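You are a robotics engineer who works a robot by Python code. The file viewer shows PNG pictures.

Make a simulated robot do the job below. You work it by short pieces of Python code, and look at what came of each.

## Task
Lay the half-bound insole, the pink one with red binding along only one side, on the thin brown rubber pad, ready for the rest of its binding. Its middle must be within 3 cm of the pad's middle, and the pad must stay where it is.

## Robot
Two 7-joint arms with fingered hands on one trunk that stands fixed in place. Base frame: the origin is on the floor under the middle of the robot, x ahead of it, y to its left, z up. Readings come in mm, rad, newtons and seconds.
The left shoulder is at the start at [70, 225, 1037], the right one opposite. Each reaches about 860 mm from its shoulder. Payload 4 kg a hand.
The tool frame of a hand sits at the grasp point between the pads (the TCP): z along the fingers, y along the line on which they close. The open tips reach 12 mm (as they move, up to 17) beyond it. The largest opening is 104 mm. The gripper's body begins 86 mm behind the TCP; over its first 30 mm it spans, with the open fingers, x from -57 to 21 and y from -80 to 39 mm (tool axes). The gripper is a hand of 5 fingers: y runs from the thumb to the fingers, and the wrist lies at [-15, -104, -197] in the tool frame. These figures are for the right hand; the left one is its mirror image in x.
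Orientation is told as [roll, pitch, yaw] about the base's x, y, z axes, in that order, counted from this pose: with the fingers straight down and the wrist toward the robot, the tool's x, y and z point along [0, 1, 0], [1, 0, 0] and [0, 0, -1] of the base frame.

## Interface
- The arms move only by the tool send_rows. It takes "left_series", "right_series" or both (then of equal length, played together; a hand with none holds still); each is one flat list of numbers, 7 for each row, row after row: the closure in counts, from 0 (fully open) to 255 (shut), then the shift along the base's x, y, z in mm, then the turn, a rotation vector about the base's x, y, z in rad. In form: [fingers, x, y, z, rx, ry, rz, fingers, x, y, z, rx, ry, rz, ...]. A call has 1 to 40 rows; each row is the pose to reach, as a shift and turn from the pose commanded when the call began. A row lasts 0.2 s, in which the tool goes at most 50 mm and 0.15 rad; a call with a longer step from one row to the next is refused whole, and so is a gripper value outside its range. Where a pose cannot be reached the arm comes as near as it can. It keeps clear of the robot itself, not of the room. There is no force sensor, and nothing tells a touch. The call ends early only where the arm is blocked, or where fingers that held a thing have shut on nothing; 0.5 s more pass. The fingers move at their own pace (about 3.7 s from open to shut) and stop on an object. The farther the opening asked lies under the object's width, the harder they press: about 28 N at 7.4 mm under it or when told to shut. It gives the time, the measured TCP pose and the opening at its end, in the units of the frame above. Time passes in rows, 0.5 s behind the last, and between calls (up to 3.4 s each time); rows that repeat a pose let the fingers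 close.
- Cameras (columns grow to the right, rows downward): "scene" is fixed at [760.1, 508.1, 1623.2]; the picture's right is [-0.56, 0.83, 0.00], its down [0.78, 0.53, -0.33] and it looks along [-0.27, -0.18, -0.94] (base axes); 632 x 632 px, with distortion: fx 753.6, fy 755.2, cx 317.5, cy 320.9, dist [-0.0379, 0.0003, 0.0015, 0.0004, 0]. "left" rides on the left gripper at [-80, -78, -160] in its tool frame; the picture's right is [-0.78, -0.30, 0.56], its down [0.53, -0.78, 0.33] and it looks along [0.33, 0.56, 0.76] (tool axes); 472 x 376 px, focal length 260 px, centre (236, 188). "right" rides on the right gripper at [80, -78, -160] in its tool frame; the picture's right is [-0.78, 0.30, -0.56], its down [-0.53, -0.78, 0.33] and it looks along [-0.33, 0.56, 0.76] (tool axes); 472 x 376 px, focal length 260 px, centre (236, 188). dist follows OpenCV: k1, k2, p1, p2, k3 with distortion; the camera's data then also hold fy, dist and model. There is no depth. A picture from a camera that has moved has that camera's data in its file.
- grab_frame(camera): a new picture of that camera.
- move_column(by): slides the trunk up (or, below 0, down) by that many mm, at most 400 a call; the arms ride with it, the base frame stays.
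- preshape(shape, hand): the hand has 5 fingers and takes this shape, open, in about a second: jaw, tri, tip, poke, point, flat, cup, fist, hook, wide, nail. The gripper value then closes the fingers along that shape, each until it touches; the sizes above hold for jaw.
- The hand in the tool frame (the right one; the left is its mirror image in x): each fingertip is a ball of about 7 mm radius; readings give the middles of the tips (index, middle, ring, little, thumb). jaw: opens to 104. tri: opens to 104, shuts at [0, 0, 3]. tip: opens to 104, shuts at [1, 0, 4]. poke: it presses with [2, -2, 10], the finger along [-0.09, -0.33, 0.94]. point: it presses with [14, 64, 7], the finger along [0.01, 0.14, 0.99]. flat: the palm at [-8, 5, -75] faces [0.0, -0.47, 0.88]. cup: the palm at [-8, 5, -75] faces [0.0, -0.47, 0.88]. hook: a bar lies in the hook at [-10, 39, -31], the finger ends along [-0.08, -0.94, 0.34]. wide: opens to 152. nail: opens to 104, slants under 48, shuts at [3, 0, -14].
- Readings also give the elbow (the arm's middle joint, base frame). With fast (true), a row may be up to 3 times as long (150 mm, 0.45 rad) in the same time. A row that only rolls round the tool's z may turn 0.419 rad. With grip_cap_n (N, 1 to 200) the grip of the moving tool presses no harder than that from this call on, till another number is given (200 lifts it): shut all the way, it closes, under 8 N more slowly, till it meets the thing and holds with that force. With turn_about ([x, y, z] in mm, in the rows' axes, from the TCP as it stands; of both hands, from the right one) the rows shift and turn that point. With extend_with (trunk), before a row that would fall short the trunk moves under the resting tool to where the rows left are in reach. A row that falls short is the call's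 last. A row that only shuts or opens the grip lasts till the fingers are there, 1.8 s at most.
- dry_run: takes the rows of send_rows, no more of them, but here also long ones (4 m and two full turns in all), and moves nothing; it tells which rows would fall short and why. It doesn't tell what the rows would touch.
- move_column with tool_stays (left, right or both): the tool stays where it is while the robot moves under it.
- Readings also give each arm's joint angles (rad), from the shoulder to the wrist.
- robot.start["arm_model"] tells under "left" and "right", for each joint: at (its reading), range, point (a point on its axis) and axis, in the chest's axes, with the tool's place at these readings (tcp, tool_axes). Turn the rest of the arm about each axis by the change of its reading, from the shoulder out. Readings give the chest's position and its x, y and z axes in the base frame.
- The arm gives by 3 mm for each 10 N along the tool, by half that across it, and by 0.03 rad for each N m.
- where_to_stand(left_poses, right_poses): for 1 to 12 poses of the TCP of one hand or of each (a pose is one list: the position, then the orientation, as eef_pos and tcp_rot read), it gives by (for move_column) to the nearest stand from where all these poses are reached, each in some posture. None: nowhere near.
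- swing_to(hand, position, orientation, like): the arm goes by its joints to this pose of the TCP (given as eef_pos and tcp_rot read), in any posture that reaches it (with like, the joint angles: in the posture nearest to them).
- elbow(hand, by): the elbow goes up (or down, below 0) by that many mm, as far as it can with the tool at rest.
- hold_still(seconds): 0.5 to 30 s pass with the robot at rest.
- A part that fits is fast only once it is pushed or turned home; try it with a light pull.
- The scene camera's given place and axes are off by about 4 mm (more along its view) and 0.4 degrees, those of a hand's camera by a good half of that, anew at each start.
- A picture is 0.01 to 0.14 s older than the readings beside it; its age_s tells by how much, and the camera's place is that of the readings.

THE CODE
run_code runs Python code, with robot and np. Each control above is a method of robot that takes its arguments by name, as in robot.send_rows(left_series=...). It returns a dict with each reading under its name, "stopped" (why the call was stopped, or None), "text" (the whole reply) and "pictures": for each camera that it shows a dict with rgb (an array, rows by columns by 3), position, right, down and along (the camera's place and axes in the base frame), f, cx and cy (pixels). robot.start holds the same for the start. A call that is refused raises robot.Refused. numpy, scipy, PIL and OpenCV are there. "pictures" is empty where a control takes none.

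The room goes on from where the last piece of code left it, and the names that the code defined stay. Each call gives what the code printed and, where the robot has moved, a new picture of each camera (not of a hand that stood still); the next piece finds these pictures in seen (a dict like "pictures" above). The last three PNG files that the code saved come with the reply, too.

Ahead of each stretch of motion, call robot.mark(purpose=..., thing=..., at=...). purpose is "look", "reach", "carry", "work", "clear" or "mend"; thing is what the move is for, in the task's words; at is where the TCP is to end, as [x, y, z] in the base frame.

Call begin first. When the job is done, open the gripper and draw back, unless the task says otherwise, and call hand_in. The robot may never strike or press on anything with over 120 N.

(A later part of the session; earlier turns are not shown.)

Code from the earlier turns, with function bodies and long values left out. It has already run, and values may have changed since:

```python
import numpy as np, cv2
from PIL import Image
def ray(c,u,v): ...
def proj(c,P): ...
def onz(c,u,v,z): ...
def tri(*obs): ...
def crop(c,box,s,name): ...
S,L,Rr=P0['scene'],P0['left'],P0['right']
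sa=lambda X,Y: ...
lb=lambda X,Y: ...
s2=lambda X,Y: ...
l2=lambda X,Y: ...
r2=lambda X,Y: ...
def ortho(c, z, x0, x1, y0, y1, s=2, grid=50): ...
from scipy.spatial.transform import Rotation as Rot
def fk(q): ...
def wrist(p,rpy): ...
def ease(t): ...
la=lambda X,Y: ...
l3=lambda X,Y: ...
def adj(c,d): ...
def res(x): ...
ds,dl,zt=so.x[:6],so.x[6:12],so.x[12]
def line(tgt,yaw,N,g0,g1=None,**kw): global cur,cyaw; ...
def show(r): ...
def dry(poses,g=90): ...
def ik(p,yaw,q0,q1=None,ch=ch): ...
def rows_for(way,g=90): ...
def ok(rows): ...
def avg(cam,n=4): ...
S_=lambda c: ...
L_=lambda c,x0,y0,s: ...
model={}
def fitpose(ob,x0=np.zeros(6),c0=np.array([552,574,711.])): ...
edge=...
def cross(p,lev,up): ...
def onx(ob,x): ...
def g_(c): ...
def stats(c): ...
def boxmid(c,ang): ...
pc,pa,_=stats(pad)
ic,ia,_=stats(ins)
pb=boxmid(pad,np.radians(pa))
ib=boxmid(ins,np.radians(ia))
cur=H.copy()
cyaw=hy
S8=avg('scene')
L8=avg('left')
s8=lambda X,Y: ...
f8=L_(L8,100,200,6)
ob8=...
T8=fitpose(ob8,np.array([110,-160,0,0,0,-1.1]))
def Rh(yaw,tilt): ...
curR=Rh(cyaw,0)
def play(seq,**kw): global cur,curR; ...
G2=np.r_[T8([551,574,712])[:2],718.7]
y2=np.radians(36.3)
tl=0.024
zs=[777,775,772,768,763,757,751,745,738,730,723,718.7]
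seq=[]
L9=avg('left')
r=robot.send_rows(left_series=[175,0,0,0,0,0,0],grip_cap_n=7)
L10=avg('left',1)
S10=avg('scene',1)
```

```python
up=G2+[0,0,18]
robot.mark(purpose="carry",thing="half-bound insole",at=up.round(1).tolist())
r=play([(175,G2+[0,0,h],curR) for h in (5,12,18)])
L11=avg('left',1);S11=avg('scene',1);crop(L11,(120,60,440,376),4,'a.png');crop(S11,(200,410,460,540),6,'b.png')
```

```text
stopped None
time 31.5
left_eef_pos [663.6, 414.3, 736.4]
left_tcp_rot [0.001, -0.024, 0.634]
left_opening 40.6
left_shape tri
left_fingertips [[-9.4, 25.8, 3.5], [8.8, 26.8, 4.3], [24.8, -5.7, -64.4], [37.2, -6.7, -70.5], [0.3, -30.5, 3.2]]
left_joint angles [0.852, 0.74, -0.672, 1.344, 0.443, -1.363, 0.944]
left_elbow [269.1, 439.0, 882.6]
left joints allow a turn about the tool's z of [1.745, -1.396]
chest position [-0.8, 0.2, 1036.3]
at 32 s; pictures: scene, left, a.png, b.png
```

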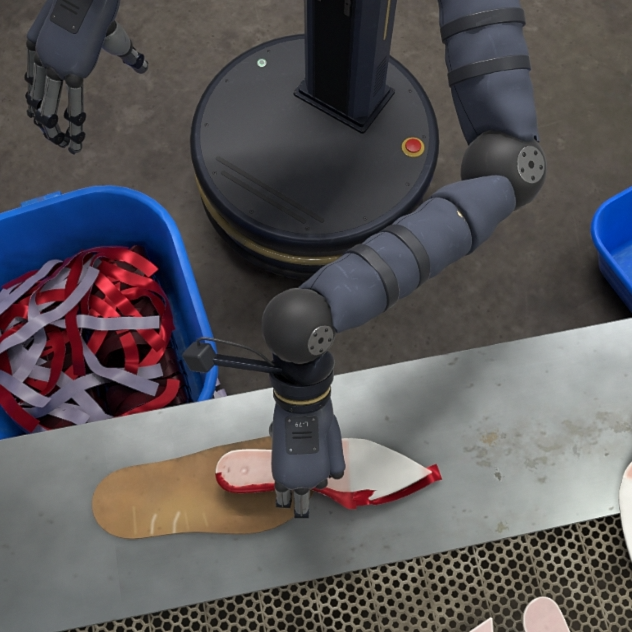

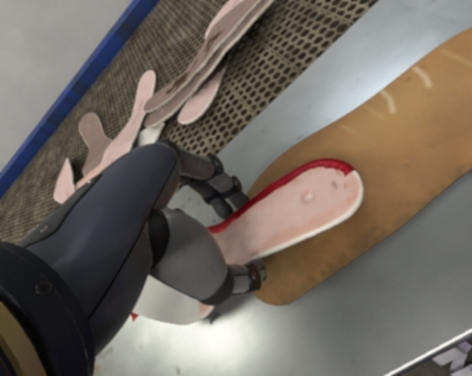

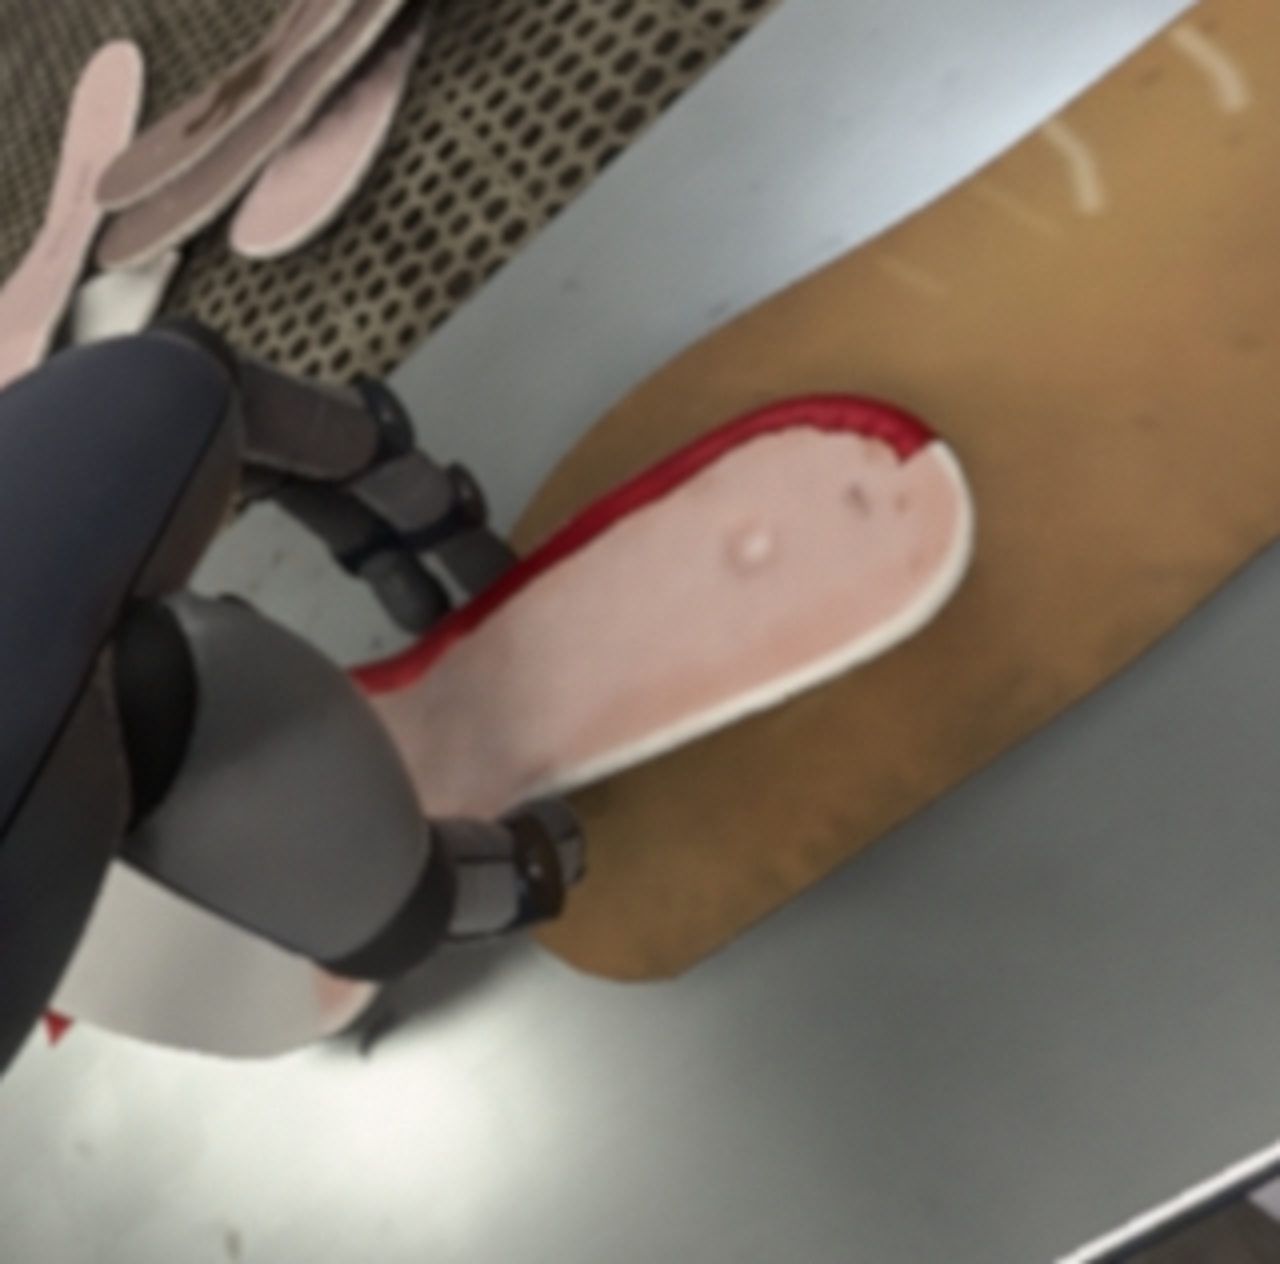

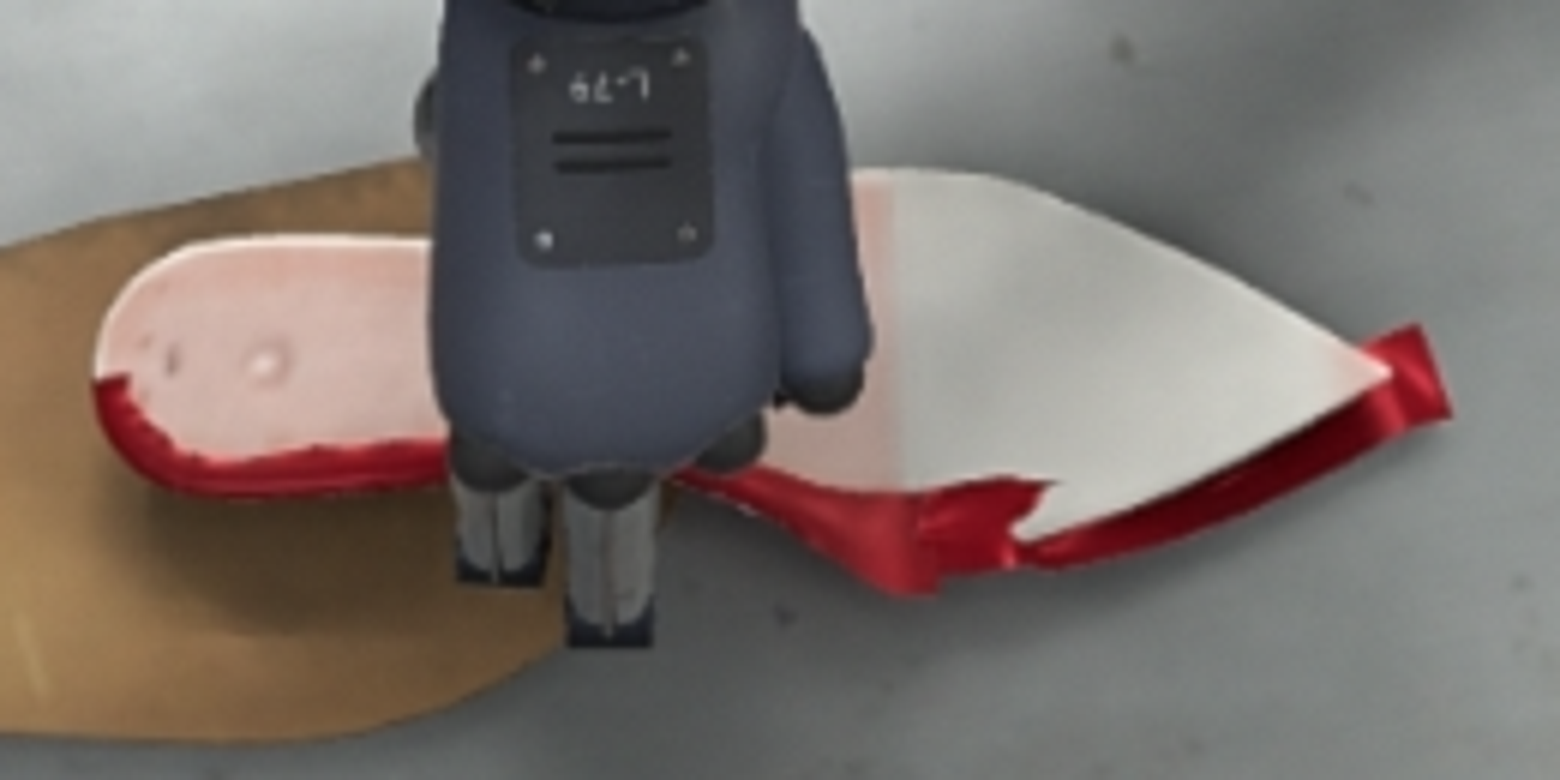

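```python
s11=lambda X,Y:(adj(S11,ds),200+X/6,410+Y/6);f11=L_(L11,120,60,4)
T11=fitpose([('toe',s11(1393,373)),('dimple',s11(264,363)),('heel spot',s11(171,361)),('heel tape',s11(130,375)),('heel end',s11(94,381)),('seam free',s11(893,181)),('seam red',s11(900,490)),('bump2',s11(937,594)),
('seam free',f11(324,1021)),('dimple',f11(753,545)),('heel tape',f11(901,465)),('heel spot',f11(858,497)),('heel end',f11(938,437)),('spot2',f11(540,771))],np.array([110,-160,18,0,0,-1.1]))
print(T11(edge).round(1)[:,2])
mid=np.r_[(ic+ib)/2,708];ax=T11(mid+[np.cos(np.radians(ia)),np.sin(np.radians(ia)),0])-T11(mid)
dy=np.radians(-46.3)-np.arctan2(ax[1],ax[0]);Rz=Rot.from_euler('z',dy)
goal=(pc+pb)/2+[0,-3]
PL=np.r_[goal+Rz.apply(cur-T11(mid))[:2],719.5];print(PL,np.degrees(dy))
zs=[739,742,744,745,745,745,744,742,740,737,733,728,723,719.5];seq=[];Cc=(cur[:2]+PL[:2])/2+[8,8]
for i,z in enumerate(zs,1):
    s=ease(min(1,i/12));xy=(1-s)**2*cur[:2]+2*s*(1-s)*Cc+s*s*PL[:2]
    seq.append((175,np.r_[xy,z],Rh(y2+dy*s,tl-0.012*s)))
robot.mark(purpose="carry",thing="half-bound insole",at=PL.round(1).tolist())
r=play(seq)
```

```text
shift [ 112.9 -160.1   17.9] rpy [  1.8  -4.  -63.9] rms 0.73
[715.7 712.9 711.6 711.5 713.  720.6 726.5 724.7 724.1 724.5 725.4 727.2
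 714.5 712.9 713.2]
[764.19843246 316.13683258 719.5       ] 8.386487835071502
stopped None
time 34.8
left_eef_pos [763.9, 315.8, 718.7]
left_tcp_rot [0.001, -0.013, 0.777]
left_opening 40.5
left_shape tri
left_fingertips [[-9.4, 25.8, 3.5], [9.1, 26.2, 2.0], [24.3, -5.5, -64.9], [36.6, -4.8, -70.3], [0.3, -30.5, 3.2]]
left_joint angles [1.15, 0.267, -0.77, 0.651, 0.23, -1.253, 1.056]
left_elbow [371.6, 299.5, 917.5]
left joints allow a turn about the tool's z of [1.222, -0.175]
chest position [-0.8, 0.2, 1036.3]
at 35 s; pictures: scene, left
```

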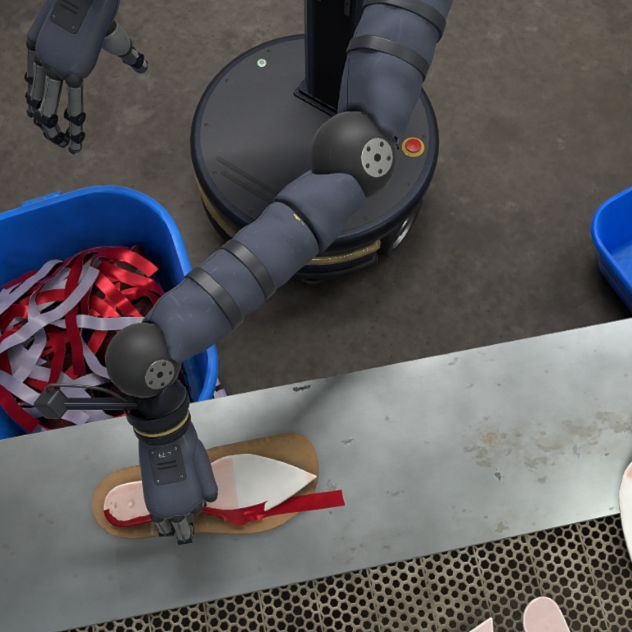

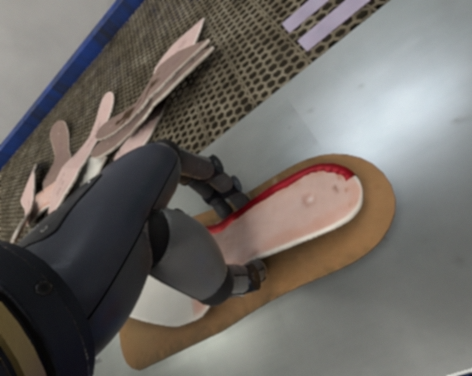

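```python
E=np.array([680,290,840.])
robot.mark(purpose="clear",thing="half-bound insole",at=E.tolist())
seq=[(95,cur.copy(),curR)];N=9
for i in range(1,N+1):
    s=ease(i/N);h=ease(max(0,(i-2.5)/(N-2.5)))
    seq.append((95 if i<3 else 0,np.r_[cur[:2]+(E-cur)[:2]*h,cur[2]+(E[2]-cur[2])*s],curR))
r=play(seq)
S12=avg('scene');L12=avg('left')
crop(S12,(80,410,360,560),5,'a.png');crop(L12,(172,100,472,376),4,'b.png')
Image.fromarray(np.hstack([ortho(adj(c,ds),703,580,880,200,520,2.4,50) for c in (S,S12)])).save('c.png')
```

```text
stopped None
time 38.0
left_eef_pos [679.0, 290.0, 840.0]
left_tcp_rot [0.001, -0.013, 0.777]
left_opening 98.2
left_shape tri
left_fingertips [[-9.4, 58.7, 3.0], [8.0, 58.6, 3.8], [25.3, -7.4, -54.7], [36.1, -7.7, -62.0], [-0.1, -60.2, 1.2]]
left_joint angles [1.094, 0.471, -0.724, 1.36, 0.312, -1.785, 1.121]
left_elbow [343.1, 361.0, 915.3]
left joints allow a turn about the tool's z of [2.269, -1.222]
chest position [-0.3, 0.6, 1037.3]
at 38 s; pictures: scene, left, a.png, b.png, c.png
```

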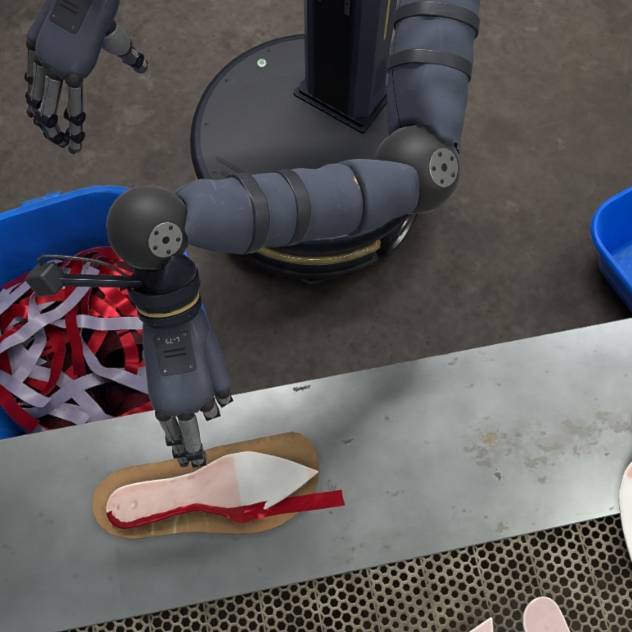

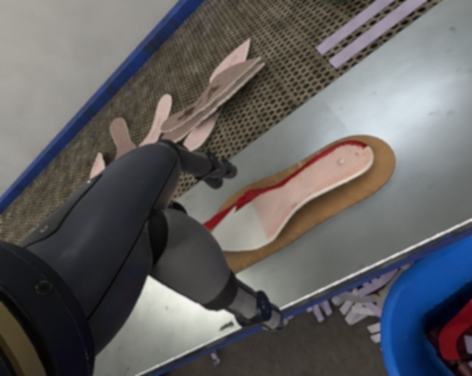

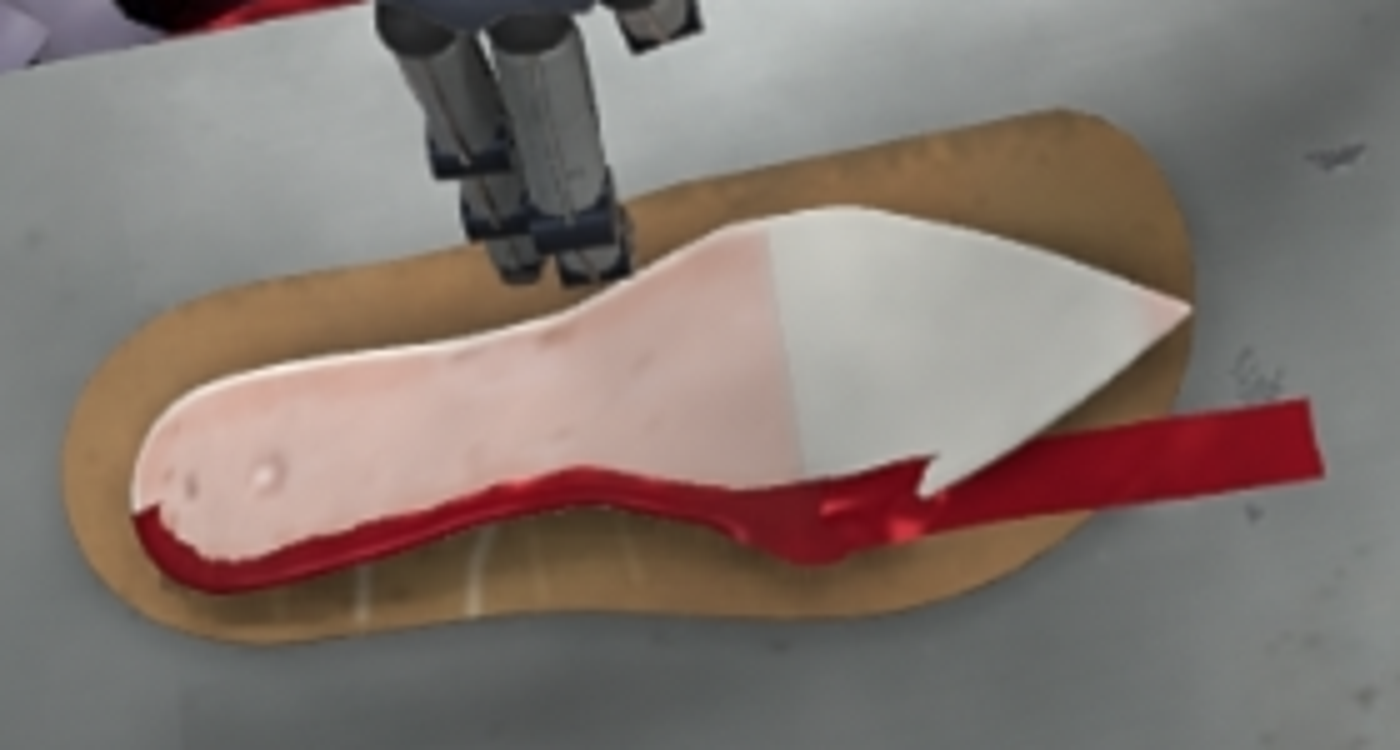

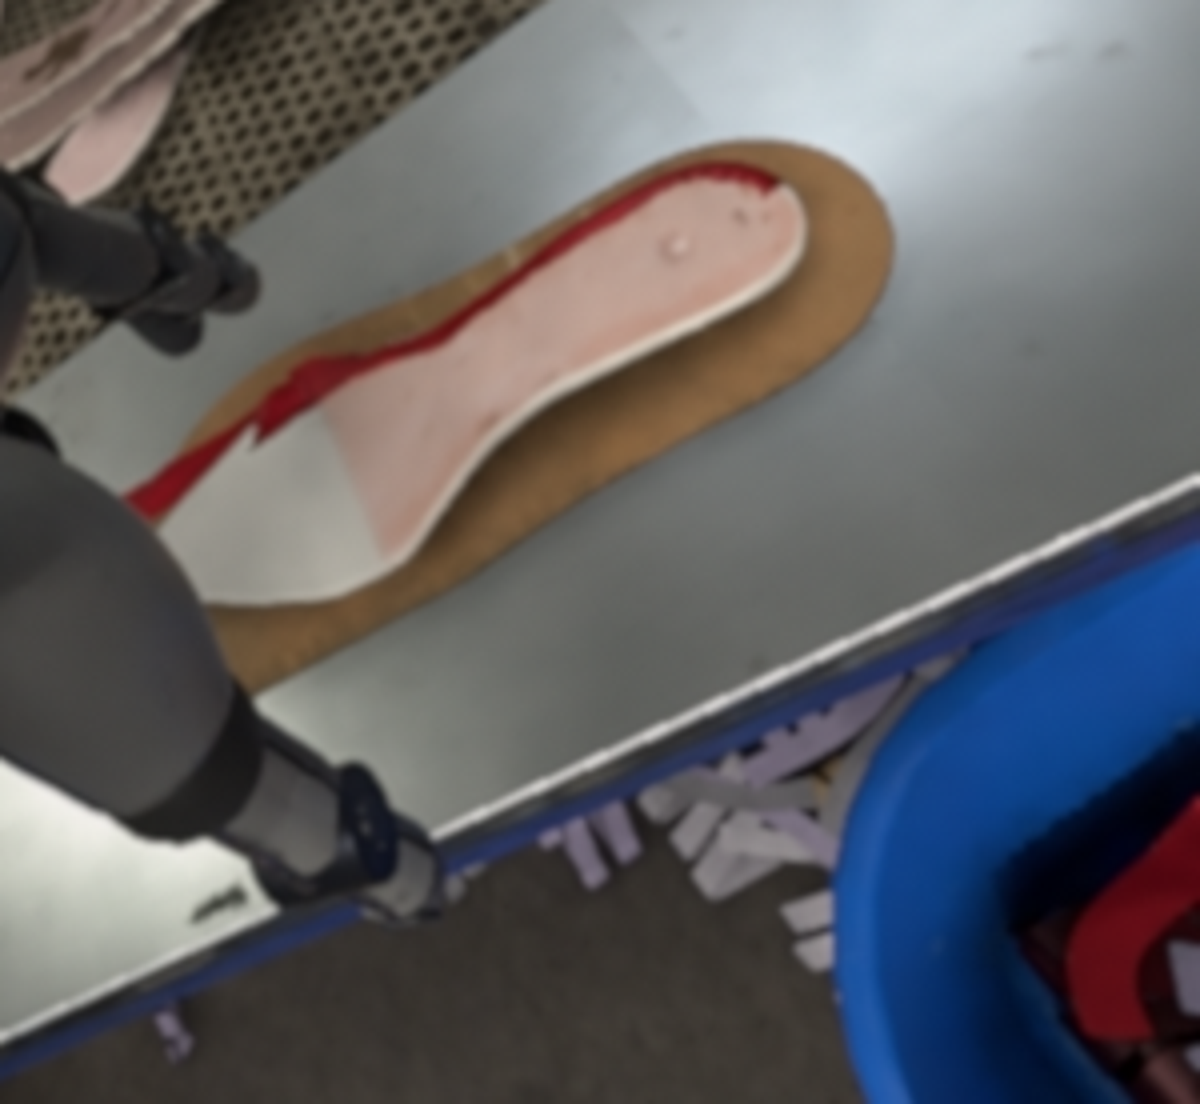

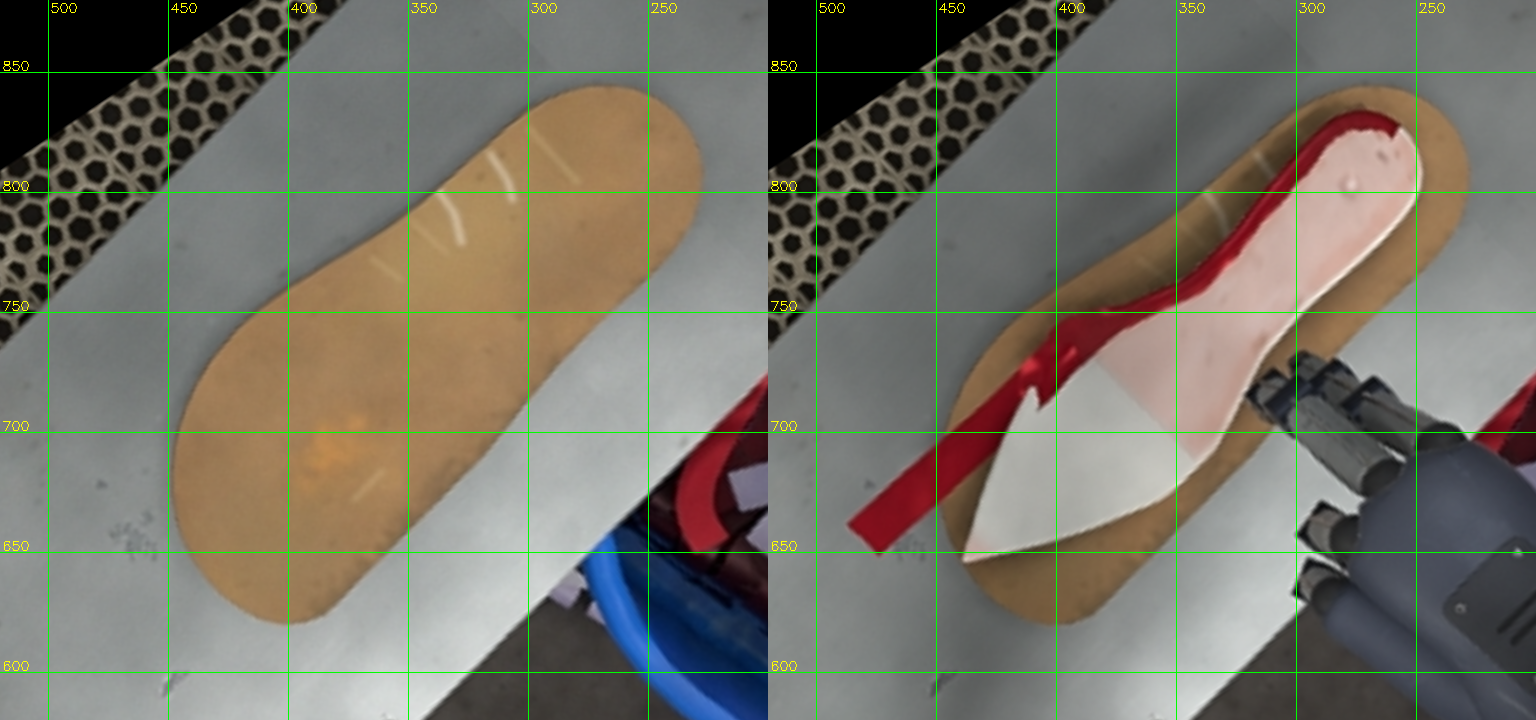

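```python
s12=lambda X,Y:(adj(S12,ds),80+X/5,410+Y/5);f12=L_(L12,172,100,4)
T12=fitpose([('toe',s12(1194,309)),('dimple',s12(266,474)),('heel spot',s12(190,486)),('heel tape',s12(160,503)),('heel end',s12(133,514)),('seam free',s12(767,230)),('seam red',s12(804,477)),('spot',s12(550,337)),('notch',s12(585,465)),
('seam free',f12(386,560)),('seam red',f12(320,402)),('dimple',f12(677,245)),('heel tape',f12(766,196)),('heel spot',f12(739,216)),('spot',f12(490,418))],np.array([210,-260,3,0,0,-1.]))
print('lowest edge z',T12(edge)[:,2].min().round(1))
for n,m in (('centroid',ic),('box middle',ib)):
    q=T12(np.r_[m,708])[:2];print(n,q.round(1),'to pad centroid',np.linalg.norm(q-pc).round(1),'to pad box middle',np.linalg.norm(q-pb).round(1))
```

```text
shift [ 209.4 -254.8    2.7] rpy [  2.1   0.1 -53.9] rms 0.59
lowest edge z 702.0
centroid [736.2 343.7] to pad centroid 1.6 to pad box middle 5.9
box middle [731.9 343.8] to pad centroid 3.0 to pad box middle 10.1
at 38 s; pictures: none, as the robot has not moved
```

Request:
hand_in()

```text
Handed in.
```

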